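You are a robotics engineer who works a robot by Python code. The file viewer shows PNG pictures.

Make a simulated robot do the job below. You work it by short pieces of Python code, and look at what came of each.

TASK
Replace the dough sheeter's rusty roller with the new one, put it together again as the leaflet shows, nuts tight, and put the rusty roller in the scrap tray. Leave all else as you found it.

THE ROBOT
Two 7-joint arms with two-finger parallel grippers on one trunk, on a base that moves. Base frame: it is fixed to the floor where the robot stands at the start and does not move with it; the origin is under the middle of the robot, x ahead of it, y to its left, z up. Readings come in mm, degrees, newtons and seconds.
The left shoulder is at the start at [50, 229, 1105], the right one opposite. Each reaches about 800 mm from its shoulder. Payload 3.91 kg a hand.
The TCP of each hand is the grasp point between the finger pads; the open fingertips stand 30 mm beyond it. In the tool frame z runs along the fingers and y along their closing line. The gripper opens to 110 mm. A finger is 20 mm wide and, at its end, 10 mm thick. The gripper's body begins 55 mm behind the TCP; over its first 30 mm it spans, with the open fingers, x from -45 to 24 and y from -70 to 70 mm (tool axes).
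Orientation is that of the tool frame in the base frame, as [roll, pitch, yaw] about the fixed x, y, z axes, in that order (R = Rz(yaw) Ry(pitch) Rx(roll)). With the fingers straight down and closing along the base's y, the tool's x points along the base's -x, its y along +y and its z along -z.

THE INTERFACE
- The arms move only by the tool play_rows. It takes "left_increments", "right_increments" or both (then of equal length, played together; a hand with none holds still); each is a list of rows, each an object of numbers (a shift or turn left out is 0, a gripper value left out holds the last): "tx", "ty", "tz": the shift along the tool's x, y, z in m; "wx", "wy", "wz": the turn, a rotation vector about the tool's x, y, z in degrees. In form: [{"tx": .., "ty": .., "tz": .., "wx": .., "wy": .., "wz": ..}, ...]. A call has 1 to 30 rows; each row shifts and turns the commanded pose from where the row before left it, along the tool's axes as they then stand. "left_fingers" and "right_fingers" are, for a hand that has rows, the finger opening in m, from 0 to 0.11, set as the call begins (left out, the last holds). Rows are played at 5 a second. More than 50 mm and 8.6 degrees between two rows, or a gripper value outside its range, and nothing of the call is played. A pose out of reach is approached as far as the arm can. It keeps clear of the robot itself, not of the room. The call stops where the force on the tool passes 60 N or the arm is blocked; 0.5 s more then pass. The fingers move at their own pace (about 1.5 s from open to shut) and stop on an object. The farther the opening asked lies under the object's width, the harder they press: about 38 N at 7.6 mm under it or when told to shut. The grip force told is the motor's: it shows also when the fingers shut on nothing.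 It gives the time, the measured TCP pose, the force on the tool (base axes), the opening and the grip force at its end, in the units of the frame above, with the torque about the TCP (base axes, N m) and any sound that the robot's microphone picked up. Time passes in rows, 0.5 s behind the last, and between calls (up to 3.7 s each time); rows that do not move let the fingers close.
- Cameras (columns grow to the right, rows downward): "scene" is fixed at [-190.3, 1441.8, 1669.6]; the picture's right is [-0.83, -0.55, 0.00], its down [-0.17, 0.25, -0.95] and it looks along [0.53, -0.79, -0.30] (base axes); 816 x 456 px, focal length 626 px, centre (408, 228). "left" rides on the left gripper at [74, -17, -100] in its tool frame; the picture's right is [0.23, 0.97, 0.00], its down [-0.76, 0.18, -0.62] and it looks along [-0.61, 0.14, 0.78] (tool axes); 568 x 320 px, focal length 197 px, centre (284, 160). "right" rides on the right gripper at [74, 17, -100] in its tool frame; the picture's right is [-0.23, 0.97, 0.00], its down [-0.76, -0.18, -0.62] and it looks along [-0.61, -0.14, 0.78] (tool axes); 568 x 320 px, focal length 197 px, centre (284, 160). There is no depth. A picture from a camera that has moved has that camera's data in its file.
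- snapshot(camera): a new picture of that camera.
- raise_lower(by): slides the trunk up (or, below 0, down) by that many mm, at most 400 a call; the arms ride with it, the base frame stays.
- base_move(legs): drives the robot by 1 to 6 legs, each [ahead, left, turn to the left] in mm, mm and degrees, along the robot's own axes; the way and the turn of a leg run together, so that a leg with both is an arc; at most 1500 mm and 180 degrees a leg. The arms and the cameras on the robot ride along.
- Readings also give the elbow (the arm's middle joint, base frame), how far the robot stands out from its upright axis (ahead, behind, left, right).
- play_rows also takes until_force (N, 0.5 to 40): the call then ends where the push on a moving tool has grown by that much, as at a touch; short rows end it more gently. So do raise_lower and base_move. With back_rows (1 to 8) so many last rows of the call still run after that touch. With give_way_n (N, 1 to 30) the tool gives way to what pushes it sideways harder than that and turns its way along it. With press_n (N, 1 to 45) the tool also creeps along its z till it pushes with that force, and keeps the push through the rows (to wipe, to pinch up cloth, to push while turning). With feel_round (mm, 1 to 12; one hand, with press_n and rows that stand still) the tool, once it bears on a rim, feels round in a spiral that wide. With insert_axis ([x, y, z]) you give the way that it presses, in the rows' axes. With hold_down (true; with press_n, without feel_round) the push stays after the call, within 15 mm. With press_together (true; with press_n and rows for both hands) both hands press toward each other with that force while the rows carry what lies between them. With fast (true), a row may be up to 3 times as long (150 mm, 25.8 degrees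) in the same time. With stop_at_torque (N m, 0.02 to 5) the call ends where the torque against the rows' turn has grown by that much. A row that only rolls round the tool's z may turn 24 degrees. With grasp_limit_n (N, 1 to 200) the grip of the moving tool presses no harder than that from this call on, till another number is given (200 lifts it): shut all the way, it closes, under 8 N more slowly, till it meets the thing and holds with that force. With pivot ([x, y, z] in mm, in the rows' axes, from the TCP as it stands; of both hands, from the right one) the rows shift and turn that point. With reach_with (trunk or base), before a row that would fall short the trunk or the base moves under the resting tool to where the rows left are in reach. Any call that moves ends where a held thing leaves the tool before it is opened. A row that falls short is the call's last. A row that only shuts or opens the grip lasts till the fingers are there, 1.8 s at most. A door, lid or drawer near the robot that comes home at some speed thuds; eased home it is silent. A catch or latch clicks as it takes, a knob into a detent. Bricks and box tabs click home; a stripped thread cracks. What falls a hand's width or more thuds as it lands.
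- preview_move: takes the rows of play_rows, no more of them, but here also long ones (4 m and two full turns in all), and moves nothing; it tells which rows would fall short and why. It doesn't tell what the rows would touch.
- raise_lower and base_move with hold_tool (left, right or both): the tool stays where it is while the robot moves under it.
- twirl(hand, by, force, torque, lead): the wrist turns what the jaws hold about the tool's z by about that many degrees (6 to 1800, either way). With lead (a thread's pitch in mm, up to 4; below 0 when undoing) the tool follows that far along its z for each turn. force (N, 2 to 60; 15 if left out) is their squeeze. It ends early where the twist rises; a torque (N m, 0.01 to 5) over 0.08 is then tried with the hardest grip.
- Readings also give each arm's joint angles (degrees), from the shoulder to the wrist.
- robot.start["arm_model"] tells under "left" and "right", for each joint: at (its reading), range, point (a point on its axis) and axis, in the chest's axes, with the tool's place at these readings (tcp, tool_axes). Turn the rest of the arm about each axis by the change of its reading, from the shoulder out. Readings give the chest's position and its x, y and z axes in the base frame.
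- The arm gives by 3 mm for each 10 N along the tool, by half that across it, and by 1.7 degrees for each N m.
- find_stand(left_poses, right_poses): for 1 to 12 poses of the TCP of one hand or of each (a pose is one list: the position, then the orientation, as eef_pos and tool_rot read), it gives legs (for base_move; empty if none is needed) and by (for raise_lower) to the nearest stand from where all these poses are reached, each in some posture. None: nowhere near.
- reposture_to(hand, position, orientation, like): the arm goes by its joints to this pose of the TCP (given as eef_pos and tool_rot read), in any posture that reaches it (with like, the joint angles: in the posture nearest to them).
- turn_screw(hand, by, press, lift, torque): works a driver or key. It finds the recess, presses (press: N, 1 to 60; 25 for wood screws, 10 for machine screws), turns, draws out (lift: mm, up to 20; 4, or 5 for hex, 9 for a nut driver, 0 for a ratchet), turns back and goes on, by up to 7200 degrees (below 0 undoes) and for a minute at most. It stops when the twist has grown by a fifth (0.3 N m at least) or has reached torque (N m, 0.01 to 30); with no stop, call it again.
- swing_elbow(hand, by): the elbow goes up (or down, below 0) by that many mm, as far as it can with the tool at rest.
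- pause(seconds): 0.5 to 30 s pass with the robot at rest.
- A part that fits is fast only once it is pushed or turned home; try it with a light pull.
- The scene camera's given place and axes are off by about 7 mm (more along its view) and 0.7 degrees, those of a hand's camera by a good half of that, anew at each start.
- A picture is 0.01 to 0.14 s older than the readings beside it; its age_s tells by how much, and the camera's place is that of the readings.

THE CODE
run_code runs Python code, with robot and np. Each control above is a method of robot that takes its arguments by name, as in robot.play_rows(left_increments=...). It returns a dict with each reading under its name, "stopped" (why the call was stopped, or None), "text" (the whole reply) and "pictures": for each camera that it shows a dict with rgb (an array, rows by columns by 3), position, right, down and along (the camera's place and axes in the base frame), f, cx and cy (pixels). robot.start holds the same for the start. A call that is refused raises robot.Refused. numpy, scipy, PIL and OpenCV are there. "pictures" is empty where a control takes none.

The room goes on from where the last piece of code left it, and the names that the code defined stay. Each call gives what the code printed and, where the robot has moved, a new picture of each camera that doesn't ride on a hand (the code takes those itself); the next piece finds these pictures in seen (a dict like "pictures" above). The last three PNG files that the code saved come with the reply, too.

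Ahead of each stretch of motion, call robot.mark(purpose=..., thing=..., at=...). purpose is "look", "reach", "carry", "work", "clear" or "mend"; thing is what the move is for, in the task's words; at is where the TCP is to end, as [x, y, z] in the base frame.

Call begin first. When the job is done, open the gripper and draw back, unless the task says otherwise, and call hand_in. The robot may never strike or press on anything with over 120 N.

Request:
begin()

```text
The code runs in /workdir/runs/start0.
clock: 0.0
left_eef_pos: [313.7, 162.1, 1109.7]
left_tool_rot: [-180.0, 0.0, -180.0]
left_wrist_force: [0.7, 0.2, -0.4]
left_ft_torque: [-0.03, 0.05, -0.01]
left_opening: 110.1
left_grip_force: 0.1
left_joint angles: [115.2, 46.7, -77.1, 121.2, 122.2, -106.2, 81.4]
left_elbow: [252.1, 439.7, 1205.9]
right_eef_pos: [315.5, -158.2, 1132.7]
right_tool_rot: [179.9, 0.0, 179.9]
right_wrist_force: [0.2, 0.1, 0.1]
right_ft_torque: [0.01, 0.0, 0.01]
right_opening: 110.3
right_grip_force: 0.1
right_joint angles: [107.5, 42.0, -64.2, 117.6, -58.4, 115.2, -94.2]
right_elbow: [279.4, -424.3, 1186.8]
trunk travel left (down, up): [-325.0, 178.0]
robot x, y, heading: [1.2, 3.9, 0.2]
stands out: [360.0, 295.0, 505.0, 492.0]
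chest position: [0.1, -0.2, 1106.0]
chest axes: [[1.0, 0.0, 0.0], [0.0, 1.0, 0.0], [0.0, 0.0, 1.0]]
at 0 s; pictures: scene
```

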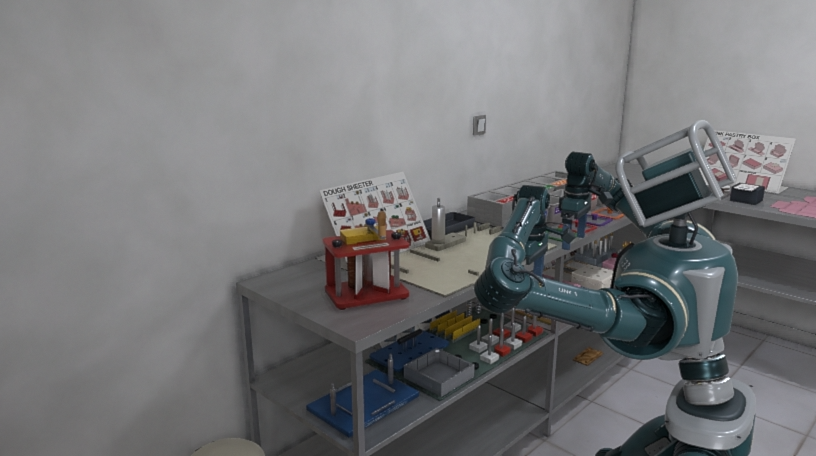

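```python
from PIL import Image
import json
print(robot.start.keys())
print(robot.start["arm_model"])
P={}
for c in ["scene","left","right"]:
    r=robot.snapshot(camera=c)
    p=r["pictures"][c]; P[c]=p
    print(c,{k:v for k,v in p.items() if k!='rgb'})
im=Image.fromarray(P['scene']['rgb']).crop((300,150,560,330)).resize((1560,1080),Image.LANCZOS); im.save('s.png')
Image.fromarray(P['left']['rgb']).resize((1136,640),Image.LANCZOS).save('l.png')
Image.fromarray(P['right']['rgb']).resize((1136,640),Image.LANCZOS).save('r.png')
```

```text
dict_keys(['stopped', 'text', 'clock', 'left_eef_pos', 'left_tool_rot', 'left_wrist_force', 'left_ft_torque', 'left_opening', 'left_grip_force', 'left_joint angles', 'left_elbow', 'right_eef_pos', 'right_tool_rot', 'right_wrist_force', 'right_ft_torque', 'right_opening', 'right_grip_force', 'right_joint angles', 'right_elbow', 'trunk travel left (down, up)', 'robot x, y, heading', 'stands out', 'chest position', 'chest axes', 'pictures', 'arm_model'])
{'left': {'at': [115.19, 46.66, -77.1, 121.24, 122.16, -106.19, 81.36], 'range': [[-66.0, 170.0], [-23.0, 147.0], [-147.0, 147.0], [2.0, 144.0], [-164.0, 164.0], [-115.0, 115.0], [-172.0, 172.0]], 'point': [[50.0, 164.6, 0.0], [50.0, 229.0, 0.0], [107.8, 296.6, 27.2], [253.4, 441.1, 100.6], [283.7, 355.5, 137.6], [313.3, 161.9, 194.6], [313.3, 161.8, 139.6]], 'axis': [[0.0, -1.0, 0.0], [-0.4256, 0.0, 0.9049], [-0.621, -0.7273, -0.2921], [0.5618, -0.1533, -0.8129], [-0.1452, 0.9492, -0.2793], [-0.9885, -0.1512, 0.0001], [0.0, 0.0005, 1.0]], 'slides': [False, False, False, False, False, False, False], 'tcp': [313.3, 161.8, 4.6], 'tool_axes': [[-1.0, -0.001, 0.0], [-0.001, 1.0, -0.0005], [0.0, -0.0005, -1.0]]}, 'right': {'at': [107.48, 42.03, -64.21, 117.56, -58.44, 115.16, -94.19], 'range':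 [[-66.0, 170.0], [-23.0, 147.0], [-147.0, 147.0], [2.0, 144.0], [-164.0, 164.0], [-115.0, 115.0], [-172.0, 172.0]], 'point': [[50.0, -164.6, 0.0], [50.0, -229.0, 0.0], [115.9, -291.3, 20.8], [278.5, -423.2, 81.1], [301.5, -342.2, 131.4], [315.0, -158.1, 218.1], [315.0, -158.1, 163.1]], 'axis': [[0.0, -1.0, 0.0], [0.3004, 0.0, -0.9538], [0.7084, -0.6696, 0.2231], [-0.5483, -0.3231, 0.7713], [0.0661, 0.9027, 0.4252], [-0.9973, 0.073, 0.0001], [-0.0001, 0.0, -1.0]], 'slides': [False, False, False, False, False, False, False], 'tcp': [315.0, -158.1, 28.1], 'tool_axes': [[-1.0, 0.0, 0.0001], [0.0, 1.0, 0.0], [-0.0001, 0.0, -1.0]]}}
scene {'position': array([-190.3, 1441.8, 1669.6]), 'right': array([-0.834 , -0.5518,  0.    ]), 'down': array([-0.1676,  0.2533, -0.9528]), 'along': array([ 0.5257, -0.7946, -0.3037]), 'f': 626.4, 'cx': 408.0, 'cy': 228.0, 'age_s': 0.109}
left {'position': array([ 241.5,  143.2, 1209.2]), 'right': array([-2.281e-01,  9.736e-01,  2.000e-04]), 'down': array([0.7615, 0.1783, 0.6231]), 'along': array([ 0.6066,  0.1423, -0.7821]), 'f': 197.4, 'cx': 284.0, 'cy': 160.0, 'age_s': 0.108}
right {'position': array([ 240.9, -142.8, 1232.8]), 'right': array([2.271e-01, 9.739e-01, 1.000e-04]), 'down': array([ 0.7614, -0.1776,  0.6235]), 'along': array([ 0.6072, -0.1414, -0.7818]), 'f': 197.4, 'cx': 284.0, 'cy': 160.0, 'age_s': 0.11}
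at 0 s; pictures: s.png, l.png, r.png
```

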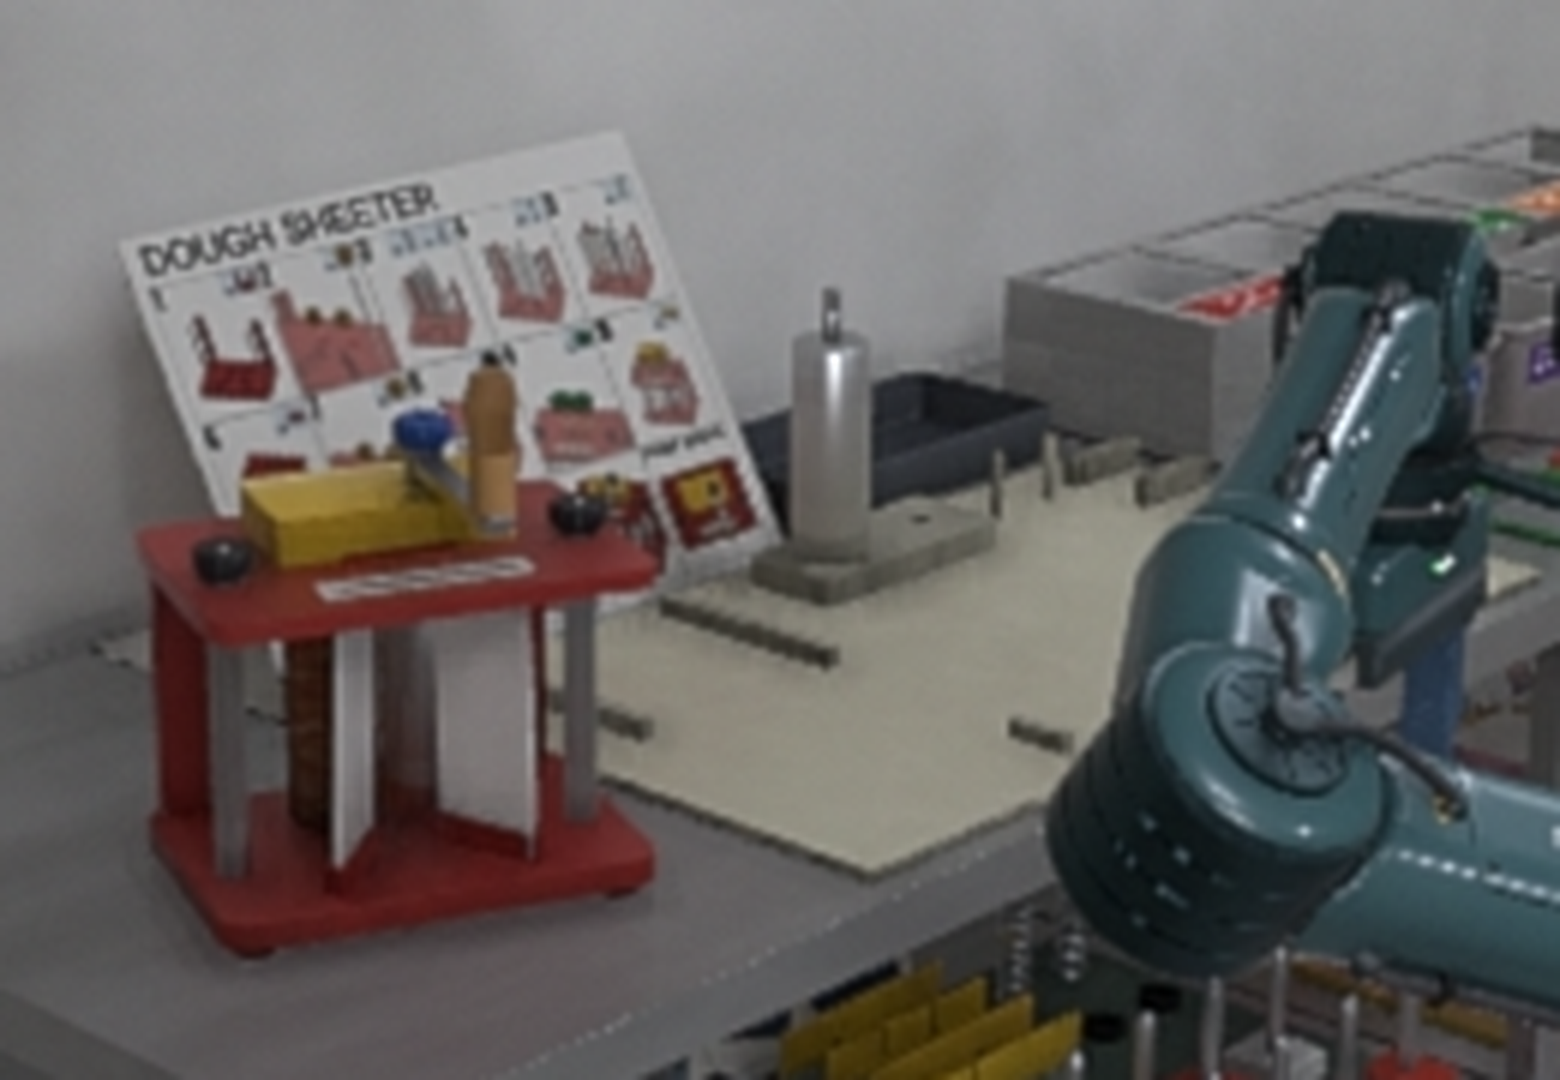

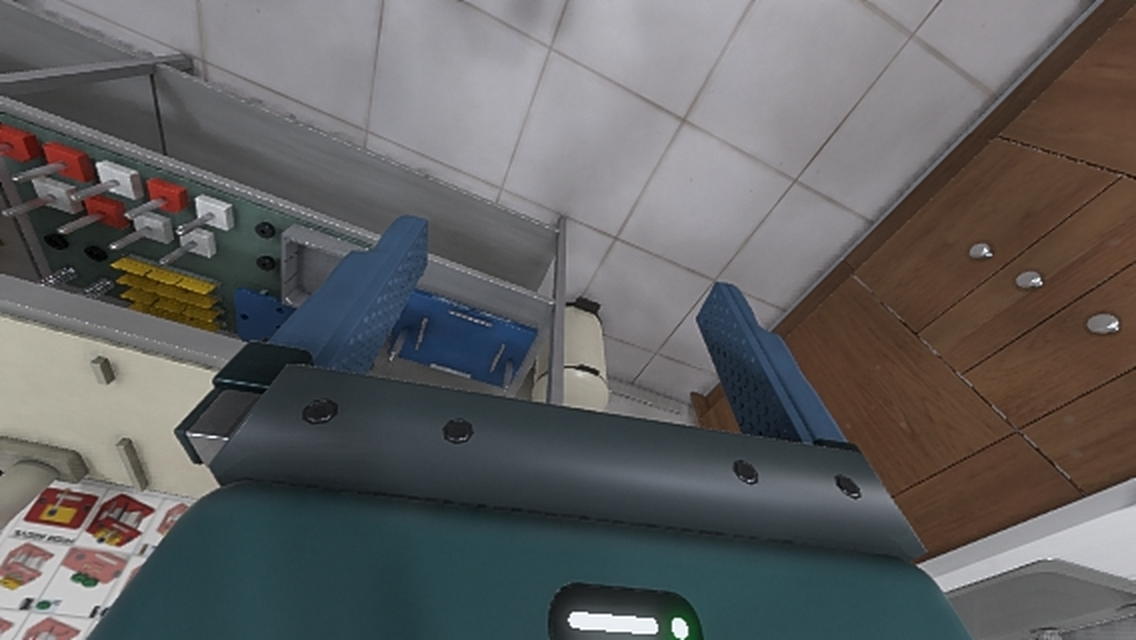

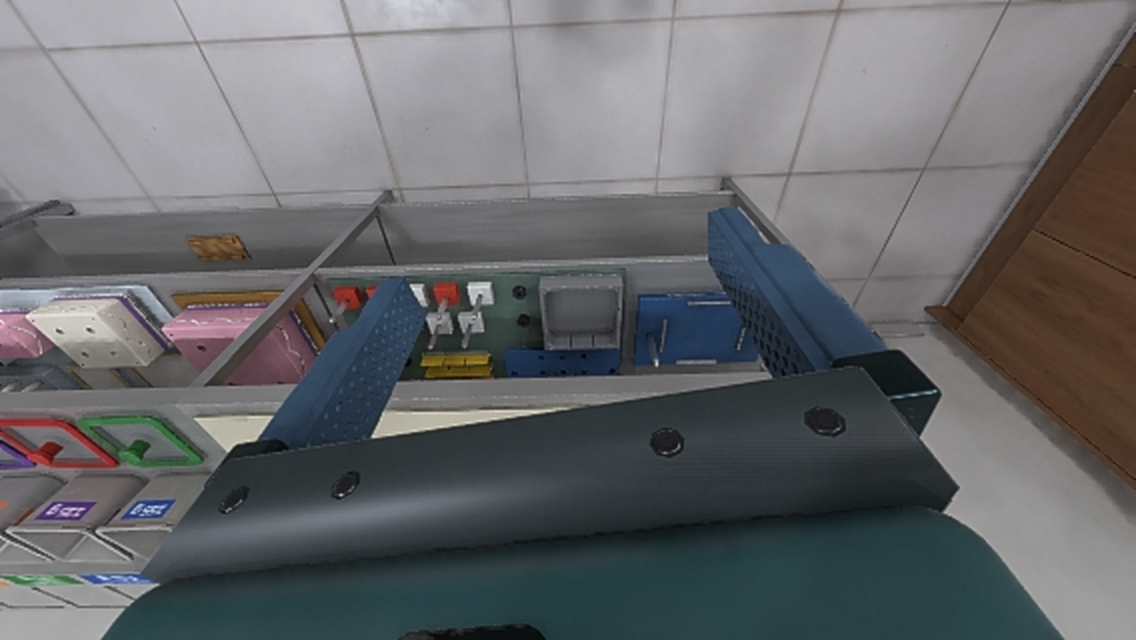

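```python
from scipy.spatial.transform import Rotation as Rot
import cv2
def ray(p,u,v):
    d=p['along']+p['right']*(u-p['cx'])/p['f']+p['down']*(v-p['cy'])/p['f']
    return np.array(p['position'],float), d/np.linalg.norm(d)
def onz(p,u,v,z):
    o,d=ray(p,u,v); return o+d*(z-o[2])/d[2]
def proj(p,X):
    q=np.array(X,float)-p['position']; z=q@p['along']
    return np.array([p['cx']+p['f']*(q@p['right'])/z, p['cy']+p['f']*(q@p['down'])/z]).T
def tri(*obs):
    A=np.zeros((3,3));b=np.zeros(3);rs=[]
    for p,u,v in obs:
        o,d=ray(p,u,v);M=np.eye(3)-np.outer(d,d);A+=M;b+=M@o;rs.append((M,o))
    X=np.linalg.solve(A,b)
    return X.round(1),[round(float(np.linalg.norm(M@(X-o))),1) for M,o in rs]
np.set_printoptions(suppress=True,precision=2)
S=P['scene']
print(tri((S,473.3,272.5),(P['left'],51.5,185)))
print(tri((S,439,254),(P['left'],65,232)))
def crop(p,box,sc,name):
    im=Image.fromarray(p['rgb']).crop(box); im=im.resize((int(im.width*sc),int(im.height*sc)),Image.LANCZOS); im.save(name)
crop(P['left'],(0,130,190,320),5,'l.png')
crop(S,(220,130,680,456),3,'s.png')
```

```text
(array([ 715.7, -333.7,  873.4]), [6.2, 6.2])
(array([ 846.4, -321.1,  919. ]), [4.7, 4.7])
at 0 s; pictures: l.png, s.png
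```

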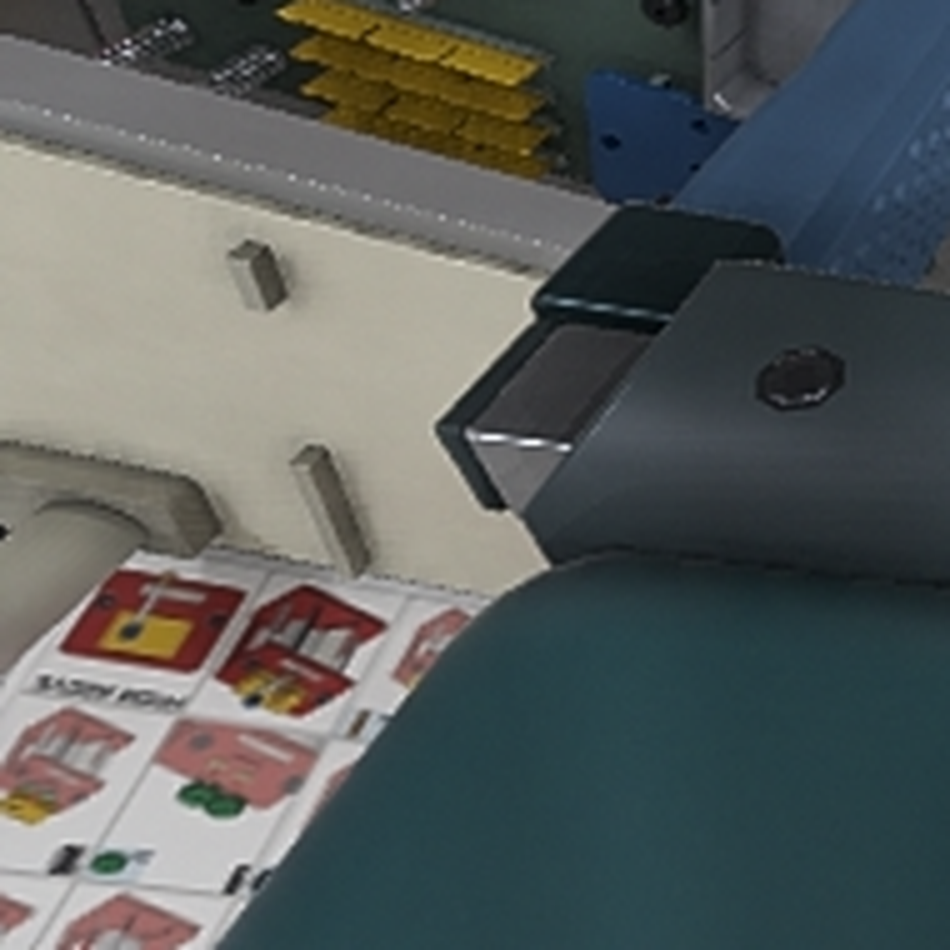

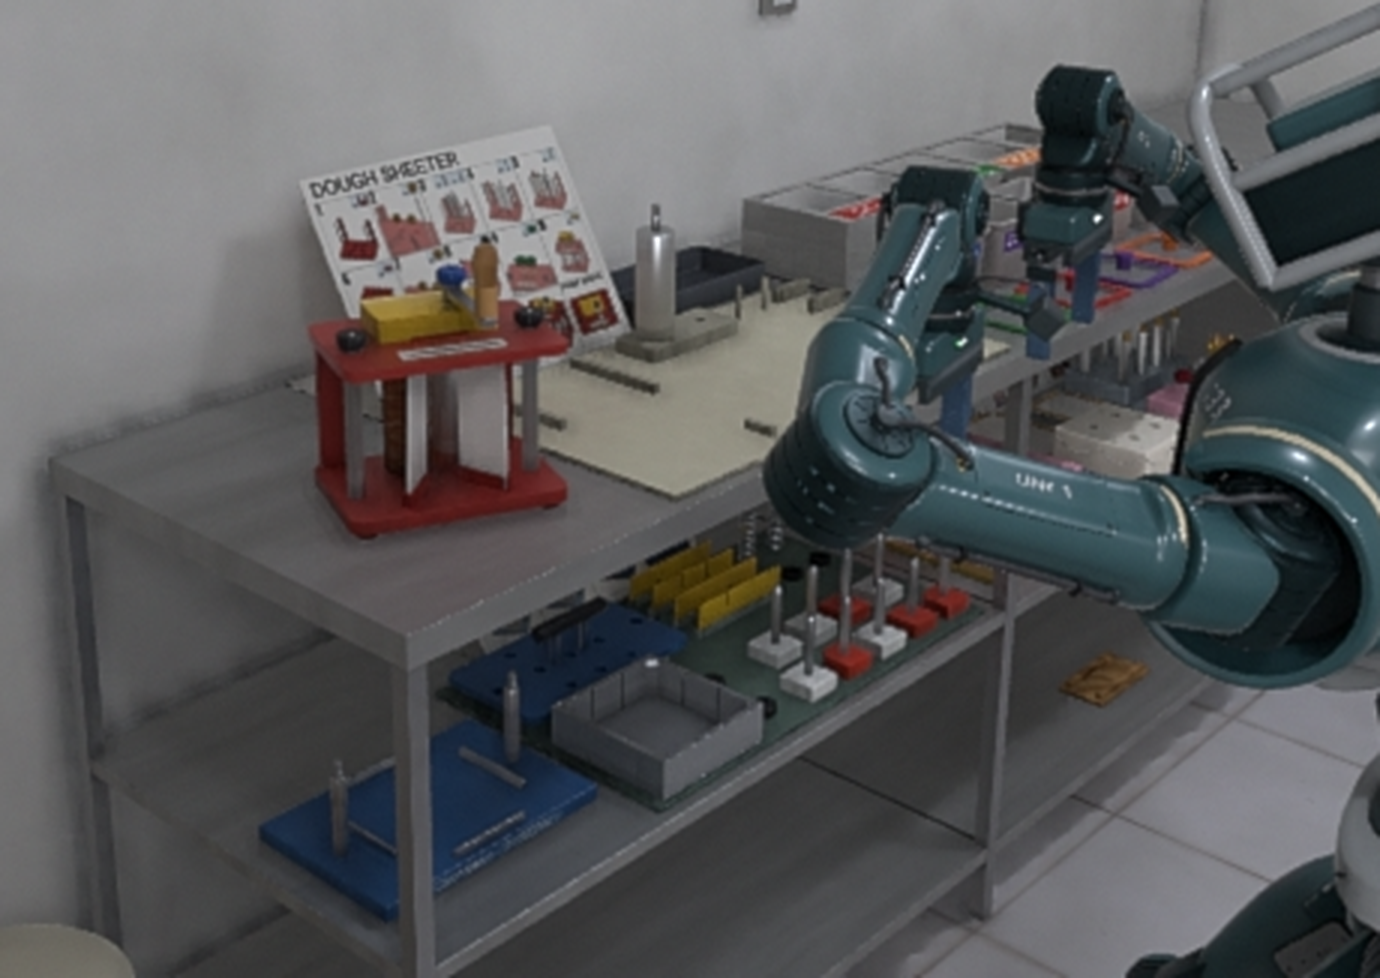

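```python
print('leg2',onz(S,548.3,435,0),onz(P['right'],194,95,0))
print('leg1',onz(P['left'],281,109,0),onz(P['right'],363.5,90,0))
for z in (850,865,880):
    print(z,'corner',onz(S,356,340.7,z),'back',onz(S,237,283,z),'mat corner',onz(S,445,296,z))
    print('  base FL',onz(S,300+245/6,150+957/6,z),'FR',onz(S,300+650/6,150+890/6,z), 'roller stand',onz(S,300+825/6,150+600/6,z),'leaflet',onz(S,300+780/6,150+555/6,z))
print(onz(P['left'],0,157,870),onz(P['left'],110,184,870))
print(onz(P['right'],98,209,870),onz(P['right'],260,202,870))
```

```text
leg2 [ 574.96 -810.61    0.  ] [ 556.79 -800.88    0.  ]
leg1 [771.46 247.62   0.  ] [767.85 242.95   0.  ]
850 corner [783.96 228.73 850.  ] back [1372.6   126.31  850.  ] mat corner [ 732.19 -168.07  850.  ]
  base FL [946.76  95.55 850.  ] FR [820.4  -87.81 850.  ] roller stand [ 977.82 -531.31  850.  ] leaflet [1048.9  -591.42  850.  ]
865 corner [766.13 250.93 865.  ] back [1344.    150.39  865.  ] mat corner [ 715.31 -138.61  865.  ]
  base FL [925.95 120.18 865.  ] FR [801.9  -59.82 865.  ] roller stand [ 956.44 -495.2   865.  ] leaflet [1026.22 -554.21  865.  ]
880 corner [748.3  273.13 880.  ] back [1315.39  174.47  880.  ] mat corner [ 698.42 -109.14  880.  ]
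  base FL [905.14 144.82 880.  ] FR [783.41 -31.82 880.  ] roller stand [ 935.06 -459.09  880.  ] leaflet [1003.54 -517.    880.  ]
[ 636.96 -397.02  870.  ] [ 673.71 -190.09  870.  ]
[ 577.72 -780.98  870.  ] [ 655.36 -309.12  870.  ]
at 0 s; pictures: none, as the robot has not moved
```

```python
ST={}
def upd(r):
    ST.update({k:v for k,v in r.items() if k not in('pictures',)})
    return r
upd(robot.start)
def show(r,hs=('left','right')):
    print('stopped:',r.get('stopped'),'| clock',r.get('clock'))
    for h in hs:
        print(h,r[h+'_eef_pos'],r[h+'_tool_rot'],'F',r[h+'_wrist_force'],'T',r[h+'_ft_torque'],'open',r[h+'_opening'],'grip',r[h+'_grip_force'],'q',r[h+'_joint angles'])
def leg_to(x,y,hd):
    x0,y0,h0=ST['robot x, y, heading']
    th=np.radians(hd-h0); c,s=np.cos(np.radians(h0)),np.sin(np.radians(h0))
    d=np.array([c*(x-x0)+s*(y-y0),-s*(x-x0)+c*(y-y0)])
    V=np.eye(2) if abs(th)<1e-6 else np.array([[np.sin(th),-(1-np.cos(th))],[1-np.cos(th),np.sin(th)]])/th
    u=np.linalg.solve(V,d); return [float(u[0]),float(u[1]),float(hd-h0)]
HB=-11.2
nB=np.array([np.cos(np.radians(HB)),np.sin(np.radians(HB)),0]); tB=np.array([-nB[1],nB[0],0])
def B(a,l,z=0): return nB*a+tB*l+np.array([0,0,z])
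def toB(X): X=np.array(X,float); return np.array([X@nB,X@tB,X[2]])
tg=B(370,50)
robot.mark(purpose='reach',thing='dough sheeter',at=[float(v) for v in B(684,210,1230)])
r=upd(robot.raise_lower(by=120))
r=upd(robot.base_move(legs=[leg_to(tg[0],tg[1],HB)]))
print(r['text'])
def snap(c,name=None,sc=2,rot=False):
    p=robot.snapshot(camera=c)['pictures'][c]
    if name:
        im=Image.fromarray(p['rgb']); im=im.resize((im.width*sc,im.height*sc),Image.LANCZOS)
        if rot: im=im.rotate(180)
        im.save(name)
    return p
L1=snap('left','l.png');R1=snap('right','r.png')
```

```text
clock: 4.4
left_eef_pos: [705.8, 69.0, 1231.0]
left_tool_rot: [-180.0, 0.1, 168.7]
left_wrist_force: [0.0, -0.3, -0.2]
left_ft_torque: [0.0, -0.03, -0.02]
left_opening: 110.1
left_grip_force: 0.0
left_joint angles: [115.1, 46.6, -77.0, 121.2, 122.1, -106.2, 81.4]
left_elbow: [702.9, 355.2, 1325.0]
right_eef_pos: [643.6, -244.9, 1253.2]
right_tool_rot: [179.9, 0.0, 168.5]
right_wrist_force: [-0.4, 0.2, 0.5]
right_ft_torque: [0.01, 0.01, -0.04]
right_opening: 110.3
right_grip_force: 0.2
right_joint angles: [107.5, 42.1, -64.2, 117.6, -58.4, 115.1, -94.2]
right_elbow: [558.1, -497.4, 1306.3]
trunk travel left (down, up): [-445.0, 58.0]
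robot x, y, heading: [366.6, -28.8, -11.6]
stands out: [359.0, 295.0, 505.0, 492.0]
chest position: [366.6, -26.7, 1225.4]
chest axes: [[0.9802, -0.1978, 0.001], [0.1978, 0.9802, 0.0], [-0.0009, 0.0002, 1.0]]
at 4 s; pictures: scene, l.png, r.png
```

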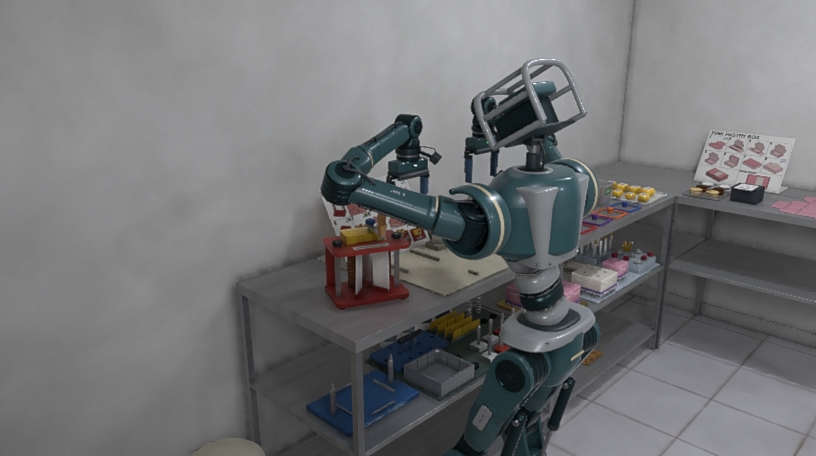

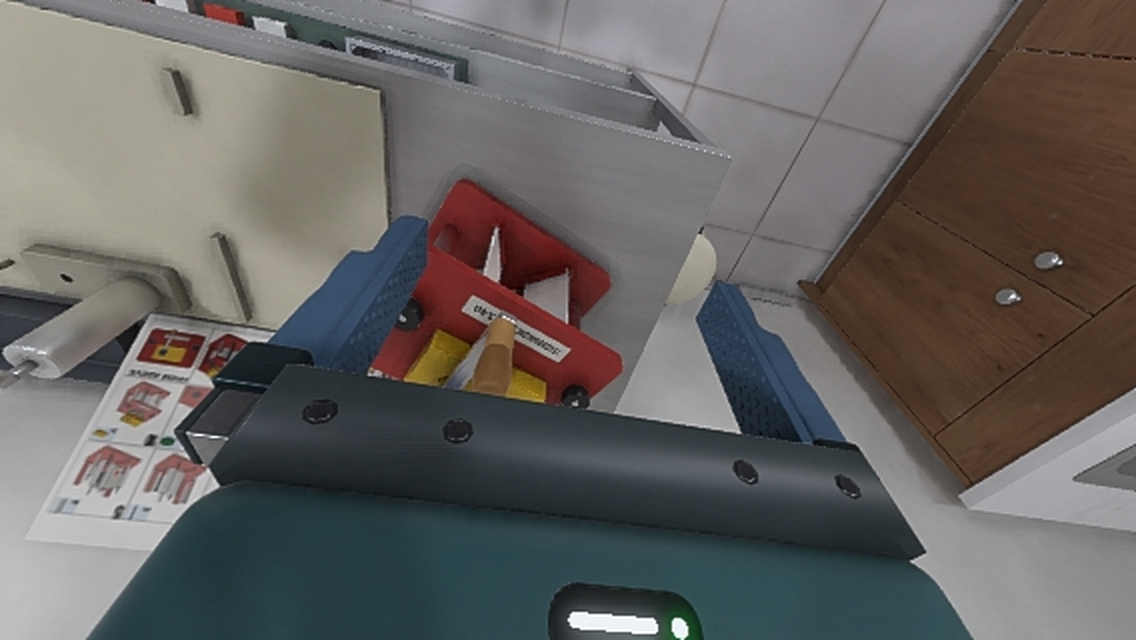

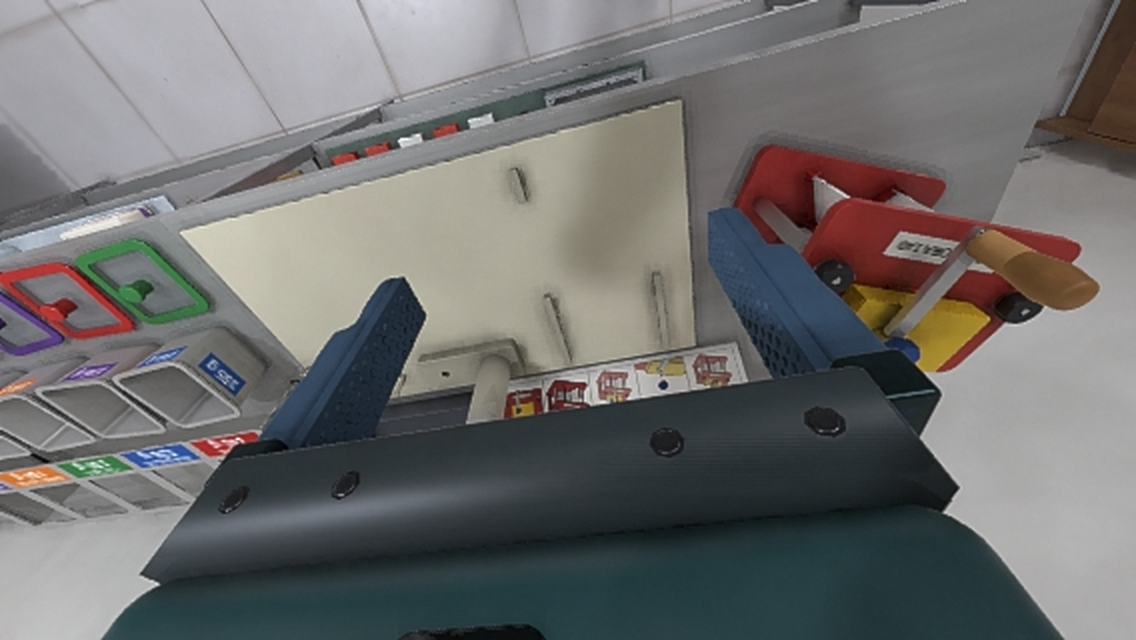

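```python
def T(name,*obs):
    X,e=tri(*obs); print(name,X,'bench',toB(X),e); return X
s6=lambda u,v:(S,300+u/6,150+v/6)
l2=lambda u,v:(L1,u/2,v/2)
r2=lambda u,v:(R1,u/2,v/2)
T('nutR',s6(578,505),l2(406,316),r2(835,276))
T('nutL',s6(222,553),l2(575,398),r2(1018,308))
T('handle top',s6(490,360),l2(490,385),r2(1088,292))
T('blue',s6(424,425),r2(902,349))
T('mat corner',s6(868,875),l2(382,90),r2(681,100))
T('table corner',(S,356,340.7),l2(730,156))
T('leaf TR',s6(620,130),l2(25,540))
T('leaf BR',s6(782,550),l2(150,315))
T('new roller top',s6(830,290),l2(3,381))
T('stand hole',s6(920,518),l2(66,278),r2(445,374))
print(toB(onz(R1,738/2,342/2,865)), toB(onz(S,300+120/6,150+243/6,1085)))
for n,uv in dict(trayA=(920,372),trayB=(1047,403),trayC=(740,425)).items(): print(n,toB(onz(*s6(*uv),900)))
print(toB(onz(R1,90,115.5,865)))
```

```text
nutR [ 849.8  -72.1 1057.4] bench [ 847.62   94.33 1057.4 ] [7.6, 2.5, 6.9]
nutL [ 958.4   83.2 1056.2] bench [ 923.99  267.77 1056.2 ] [6.6, 2.7, 4.0]
handle top [ 834.    20.8 1157. ] bench [ 814.08  182.4  1157.  ] [11.2, 6.6, 4.7]
blue [ 923.5  -39.3 1097. ] bench [ 913.55  140.82 1097.  ] [7.0, 7.0]
mat corner [ 705.4 -128.5  866.5] bench [716.92  10.96 866.5 ] [6.6, 5.4, 8.2]
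table corner [761.2 253.6 866.5] bench [697.45 396.62 866.5 ] [2.4, 2.4]
leaf TR [1190.  -612.8 1114.5] bench [1286.36 -369.99 1114.5 ] [4.6, 4.6]
leaf BR [1000.4 -520.9  882.7] bench [1082.52 -316.67  882.7 ] [3.5, 3.5]
new roller top [ 903.4 -412.5 1095.3] bench [ 966.32 -229.17 1095.3 ] [3.4, 3.4]
stand hole [ 939.1 -600.2  887. ] bench [1037.79 -406.36  887.  ] [9.7, 6.4, 7.9]
[1093.71   76.14  865.  ] [1388.31  -24.48 1085.  ]
trayA [1252.38 -644.04  900.  ]
trayB [1136.26 -647.64  900.  ]
trayC [1255.07 -454.75  900.  ]
[ 715.87 -656.3   865.  ]
at 4 s; pictures: none, as the robot has not moved
```

```python
def RM(rpy): return Rot.from_euler('xyz',rpy,degrees=True).as_matrix()
def RPY(R): return Rot.from_matrix(R).as_euler('xyz',degrees=True)
def pose(h): return np.array(ST[h+'_eef_pos'],float),RM(ST[h+'_tool_rot'])
def Rz(a): return Rot.from_euler('z',a,degrees=True).as_matrix()
def ori(head,pitch=0,roll=0):
    # head: base-frame heading of the tool's -x when fingers point down; pitch: fingers lean towards head
    R0=np.array([[-1,0,0],[0,1,0],[0,0,-1.]])
    return Rz(head)@Rot.from_euler('y',-pitch,degrees=True).as_matrix()@R0@Rz(roll)
CAM={}
for h,p in (('left',L1),('right',R1)):
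    t,R=pose(h); Rc=np.array([p['right'],p['down'],p['along']]).T
    CAM[h]=(R.T@(p['position']-t),R.T@Rc); print(h,CAM[h])
def camat(h,t,R):
    c,Rc=CAM[h]; M=R@Rc
    return dict(position=t+R@c,right=M[:,0],down=M[:,1],along=M[:,2],f=197.4,cx=284.,cy=160.)
def mkrows(t0,R0,wps,step=40,astep=7.5,minrows=1):
    # piecewise path through waypoints (t,R)
    rows=[];t,R=t0,R0
    for (t1,R1_) in wps:
        t1=np.array(t1,float); rv=Rot.from_matrix(R.T@R1_).as_rotvec()
        n=int(max(minrows,np.ceil(np.linalg.norm(t1-t)/step),np.ceil(np.degrees(np.linalg.norm(rv))/astep)))
        ta,Ra=t,R
        for i in range(1,n+1):
            tn=ta+(t1-ta)*i/n; Rn=Ra@Rot.from_rotvec(rv*i/n).as_matrix()
            d=R.T@(tn-t)/1000; w=np.degrees(Rot.from_matrix(R.T@Rn).as_rotvec())
            rows.append(dict(tx=float(d[0]),ty=float(d[1]),tz=float(d[2]),wx=float(w[0]),wy=float(w[1]),wz=float(w[2])))
            t,R=tn,Rn
    return rows
def prev(h,wps,**k):
    rows=mkrows(*pose(h),wps,**k)
    r=robot.preview_move(**{h+'_increments':rows}); print(len(rows),'rows:',r['text']); return r
def go(h,wps,fingers=None,step=40,astep=7.5,minrows=1,tail=0,quiet=False,**kw):
    rows=mkrows(*pose(h),wps,step=step,astep=astep,minrows=minrows)+[dict(tx=0.)]*tail
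    while rows:
        part,rows=rows[:30],rows[30:]
        a={h+'_increments':part}
        if fingers is not None: a[h+'_fingers']=fingers/1000
        r=upd(robot.play_rows(**a,**kw))
        if r['stopped']: break
    if not quiet:
        show(r,(h,)); t,R=pose(h)
        print('  err',t-np.array(wps[-1][0]),np.degrees(Rot.from_matrix(R@wps[-1][1].T).as_rotvec()))
    return r
def mark(purpose,thing,at): robot.mark(purpose=purpose,thing=thing,at=[float(round(v,1)) for v in at])
leaf=[B(1090,70,870),B(1090,-330,870),B(1285,-340,1115),B(1285,60,1115),B(1187,-130,992)]
for a,l,z,pt in [(1080,-150,1150,30),(1100,-150,1150,35),(1120,-150,1140,40),(1140,-150,1140,45),(1100,-150,1100,45)]:
    t=B(a,l,z);R=ori(HB,pt,-13)
    c=camat('right',t,R); print((a,l,z,pt),toB(c['position']),c['right'],[proj(c,x).round() for x in leaf])
    prev('right',[(t,R)])
```

```text
left (array([ 71.96, -17.68, -98.63]), array([[ 0.23, -0.76, -0.61],
       [ 0.97,  0.18,  0.14],
       [-0.  , -0.62,  0.78]]))
right (array([ 73.89,  16.77, -99.27]), array([[-0.22, -0.76, -0.61],
       [ 0.97, -0.18, -0.14],
       [ 0.  , -0.62,  0.78]]))
(1080, -150, 1150, 30) [ 964.74 -150.28 1198.08] [ 0.19  0.98 -0.  ] [array([468., -57.]), array([134., -57.]), array([170., 184.]), array([410., 184.]), array([298.,  83.])]
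11 rows: every row is in reach
(1100, -150, 1150, 35) [ 980.99 -150.28 1187.86] [ 0.19  0.98 -0.  ] [array([ 508., -118.]), array([ 102., -118.]), array([164., 170.]), array([417., 170.]), array([300.,  59.])]
11 rows: every row is in reach
(1120, -150, 1140, 40) [ 998.14 -150.28 1167.34] [ 0.19  0.98 -0.  ] [array([ 576., -202.]), array([  46., -202.]), array([155., 164.]), array([426., 164.]), array([302.,  39.])]
12 rows: every row is in reach
(1140, -150, 1140, 45) [1016.23 -150.28 1156.62] [ 0.19  0.98 -0.  ] [array([ 697., -358.]), array([ -53., -359.]), array([146., 152.]), array([437., 152.]), array([305.,   8.])]
12 rows: every row is in reach
(1100, -150, 1100, 45) [ 976.23 -150.28 1116.62] [ 0.19  0.98 -0.  ] [array([ 593., -166.]), array([  32., -166.]), array([162., 181.]), array([419., 181.]), array([302.,  71.])]
12 rows: every row is in reach
at 4 s; pictures: scene
```

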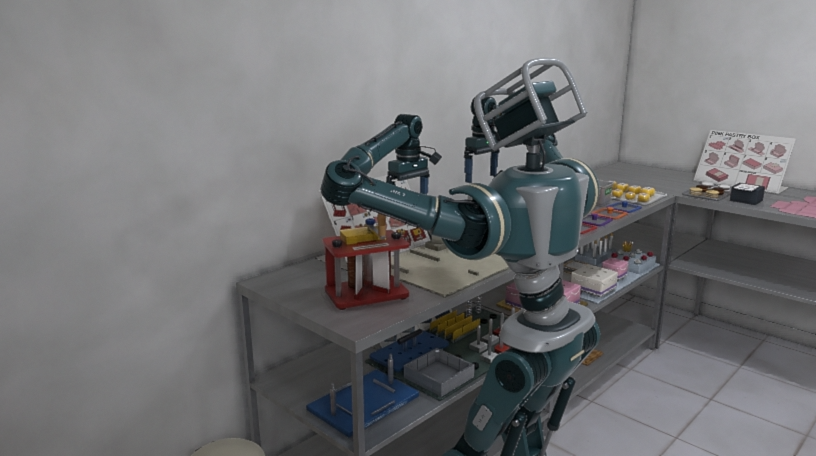

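```python
t=B(1070,-140,1075);R=ori(HB,27,-13)
c=camat('right',t,R); print(toB(c['position']),[proj(c,x).round() for x in leaf])
mark('look','leaflet',t)
t0,R0=pose('right')
r=go('right',[(t,R)])
def avg(c,n=6):
    ps=[robot.snapshot(camera=c)['pictures'][c] for i in range(n)]
    p=dict(ps[-1]); p['rgb']=np.mean([q['rgb'].astype(float) for q in ps],0).round().astype(np.uint8); return p
def save(p,name,box=None,sc=2,rot=False):
    im=Image.fromarray(p['rgb'])
    if box: im=im.crop(box)
    im=im.resize((int(im.width*sc),int(im.height*sc)),Image.LANCZOS)
    if rot: im=im.rotate(180)
    im.save(name)
R2=avg('right'); save(R2,'r.png',sc=3,rot=True)
```

```text
[ 957.42 -140.28 1129.05] [array([466.,   3.]), array([120.,   3.]), array([154., 240.]), array([414., 240.]), array([292., 138.])]
stopped: None | clock 7.2
right [1022.4, -345.9, 1074.9] [-173.5, 26.1, -176.4] F [-0.6, 0.2, -0.1] T [0.02, 0.02, 0.01] open 110.3 grip 0.0 q [92.5, 19.4, -91.4, 49.0, -101.6, 67.9, -161.2]
  err [-0.03 -0.74 -0.1 ] [0.03 0.16 0.29]
at 7 s; pictures: scene, r.png
```

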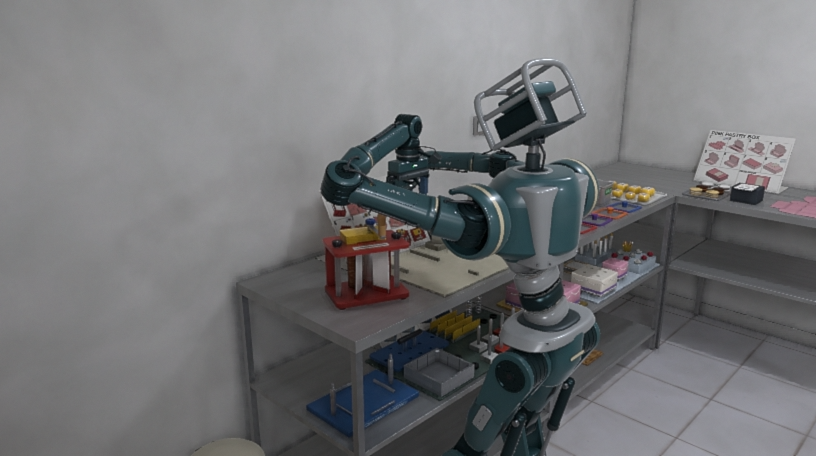

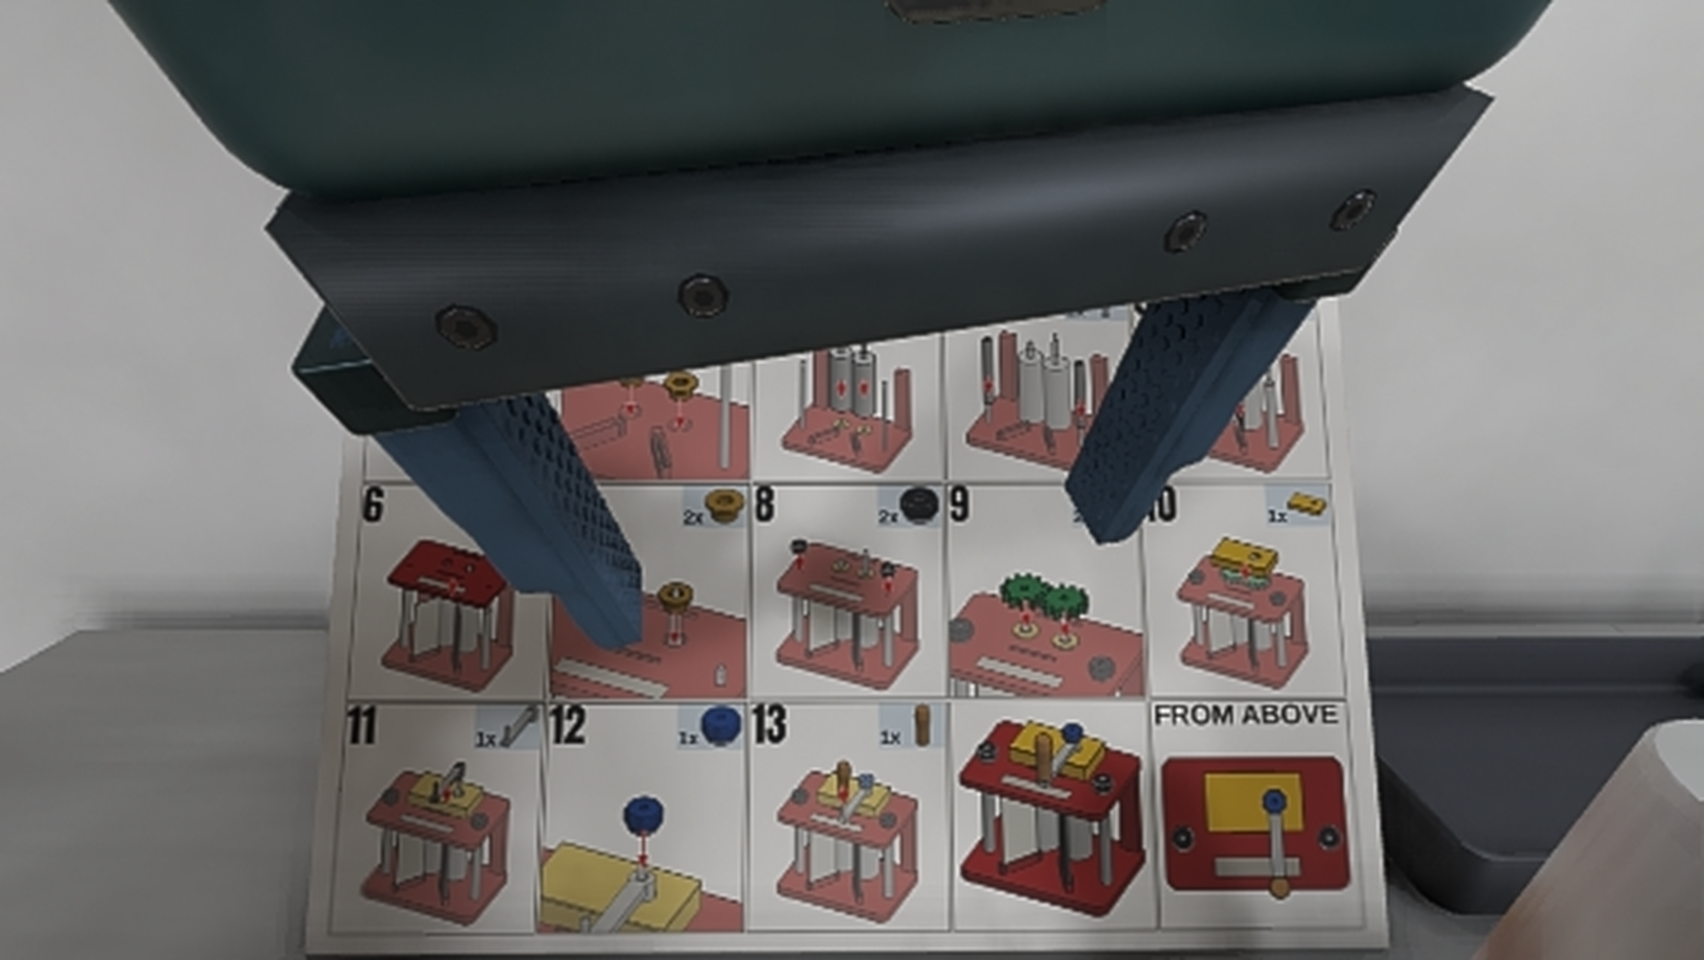

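```python
R2=avg('right',12)
save(R2,'a.png',box=(280,0,470,165),sc=7,rot=True)
save(R2,'b.png',box=(100,0,325,165),sc=7,rot=True)
save(R2,'c.png',box=(110,150,400,230),sc=6,rot=True)
```

```text
at 7 s; pictures: a.png, b.png, c.png
```

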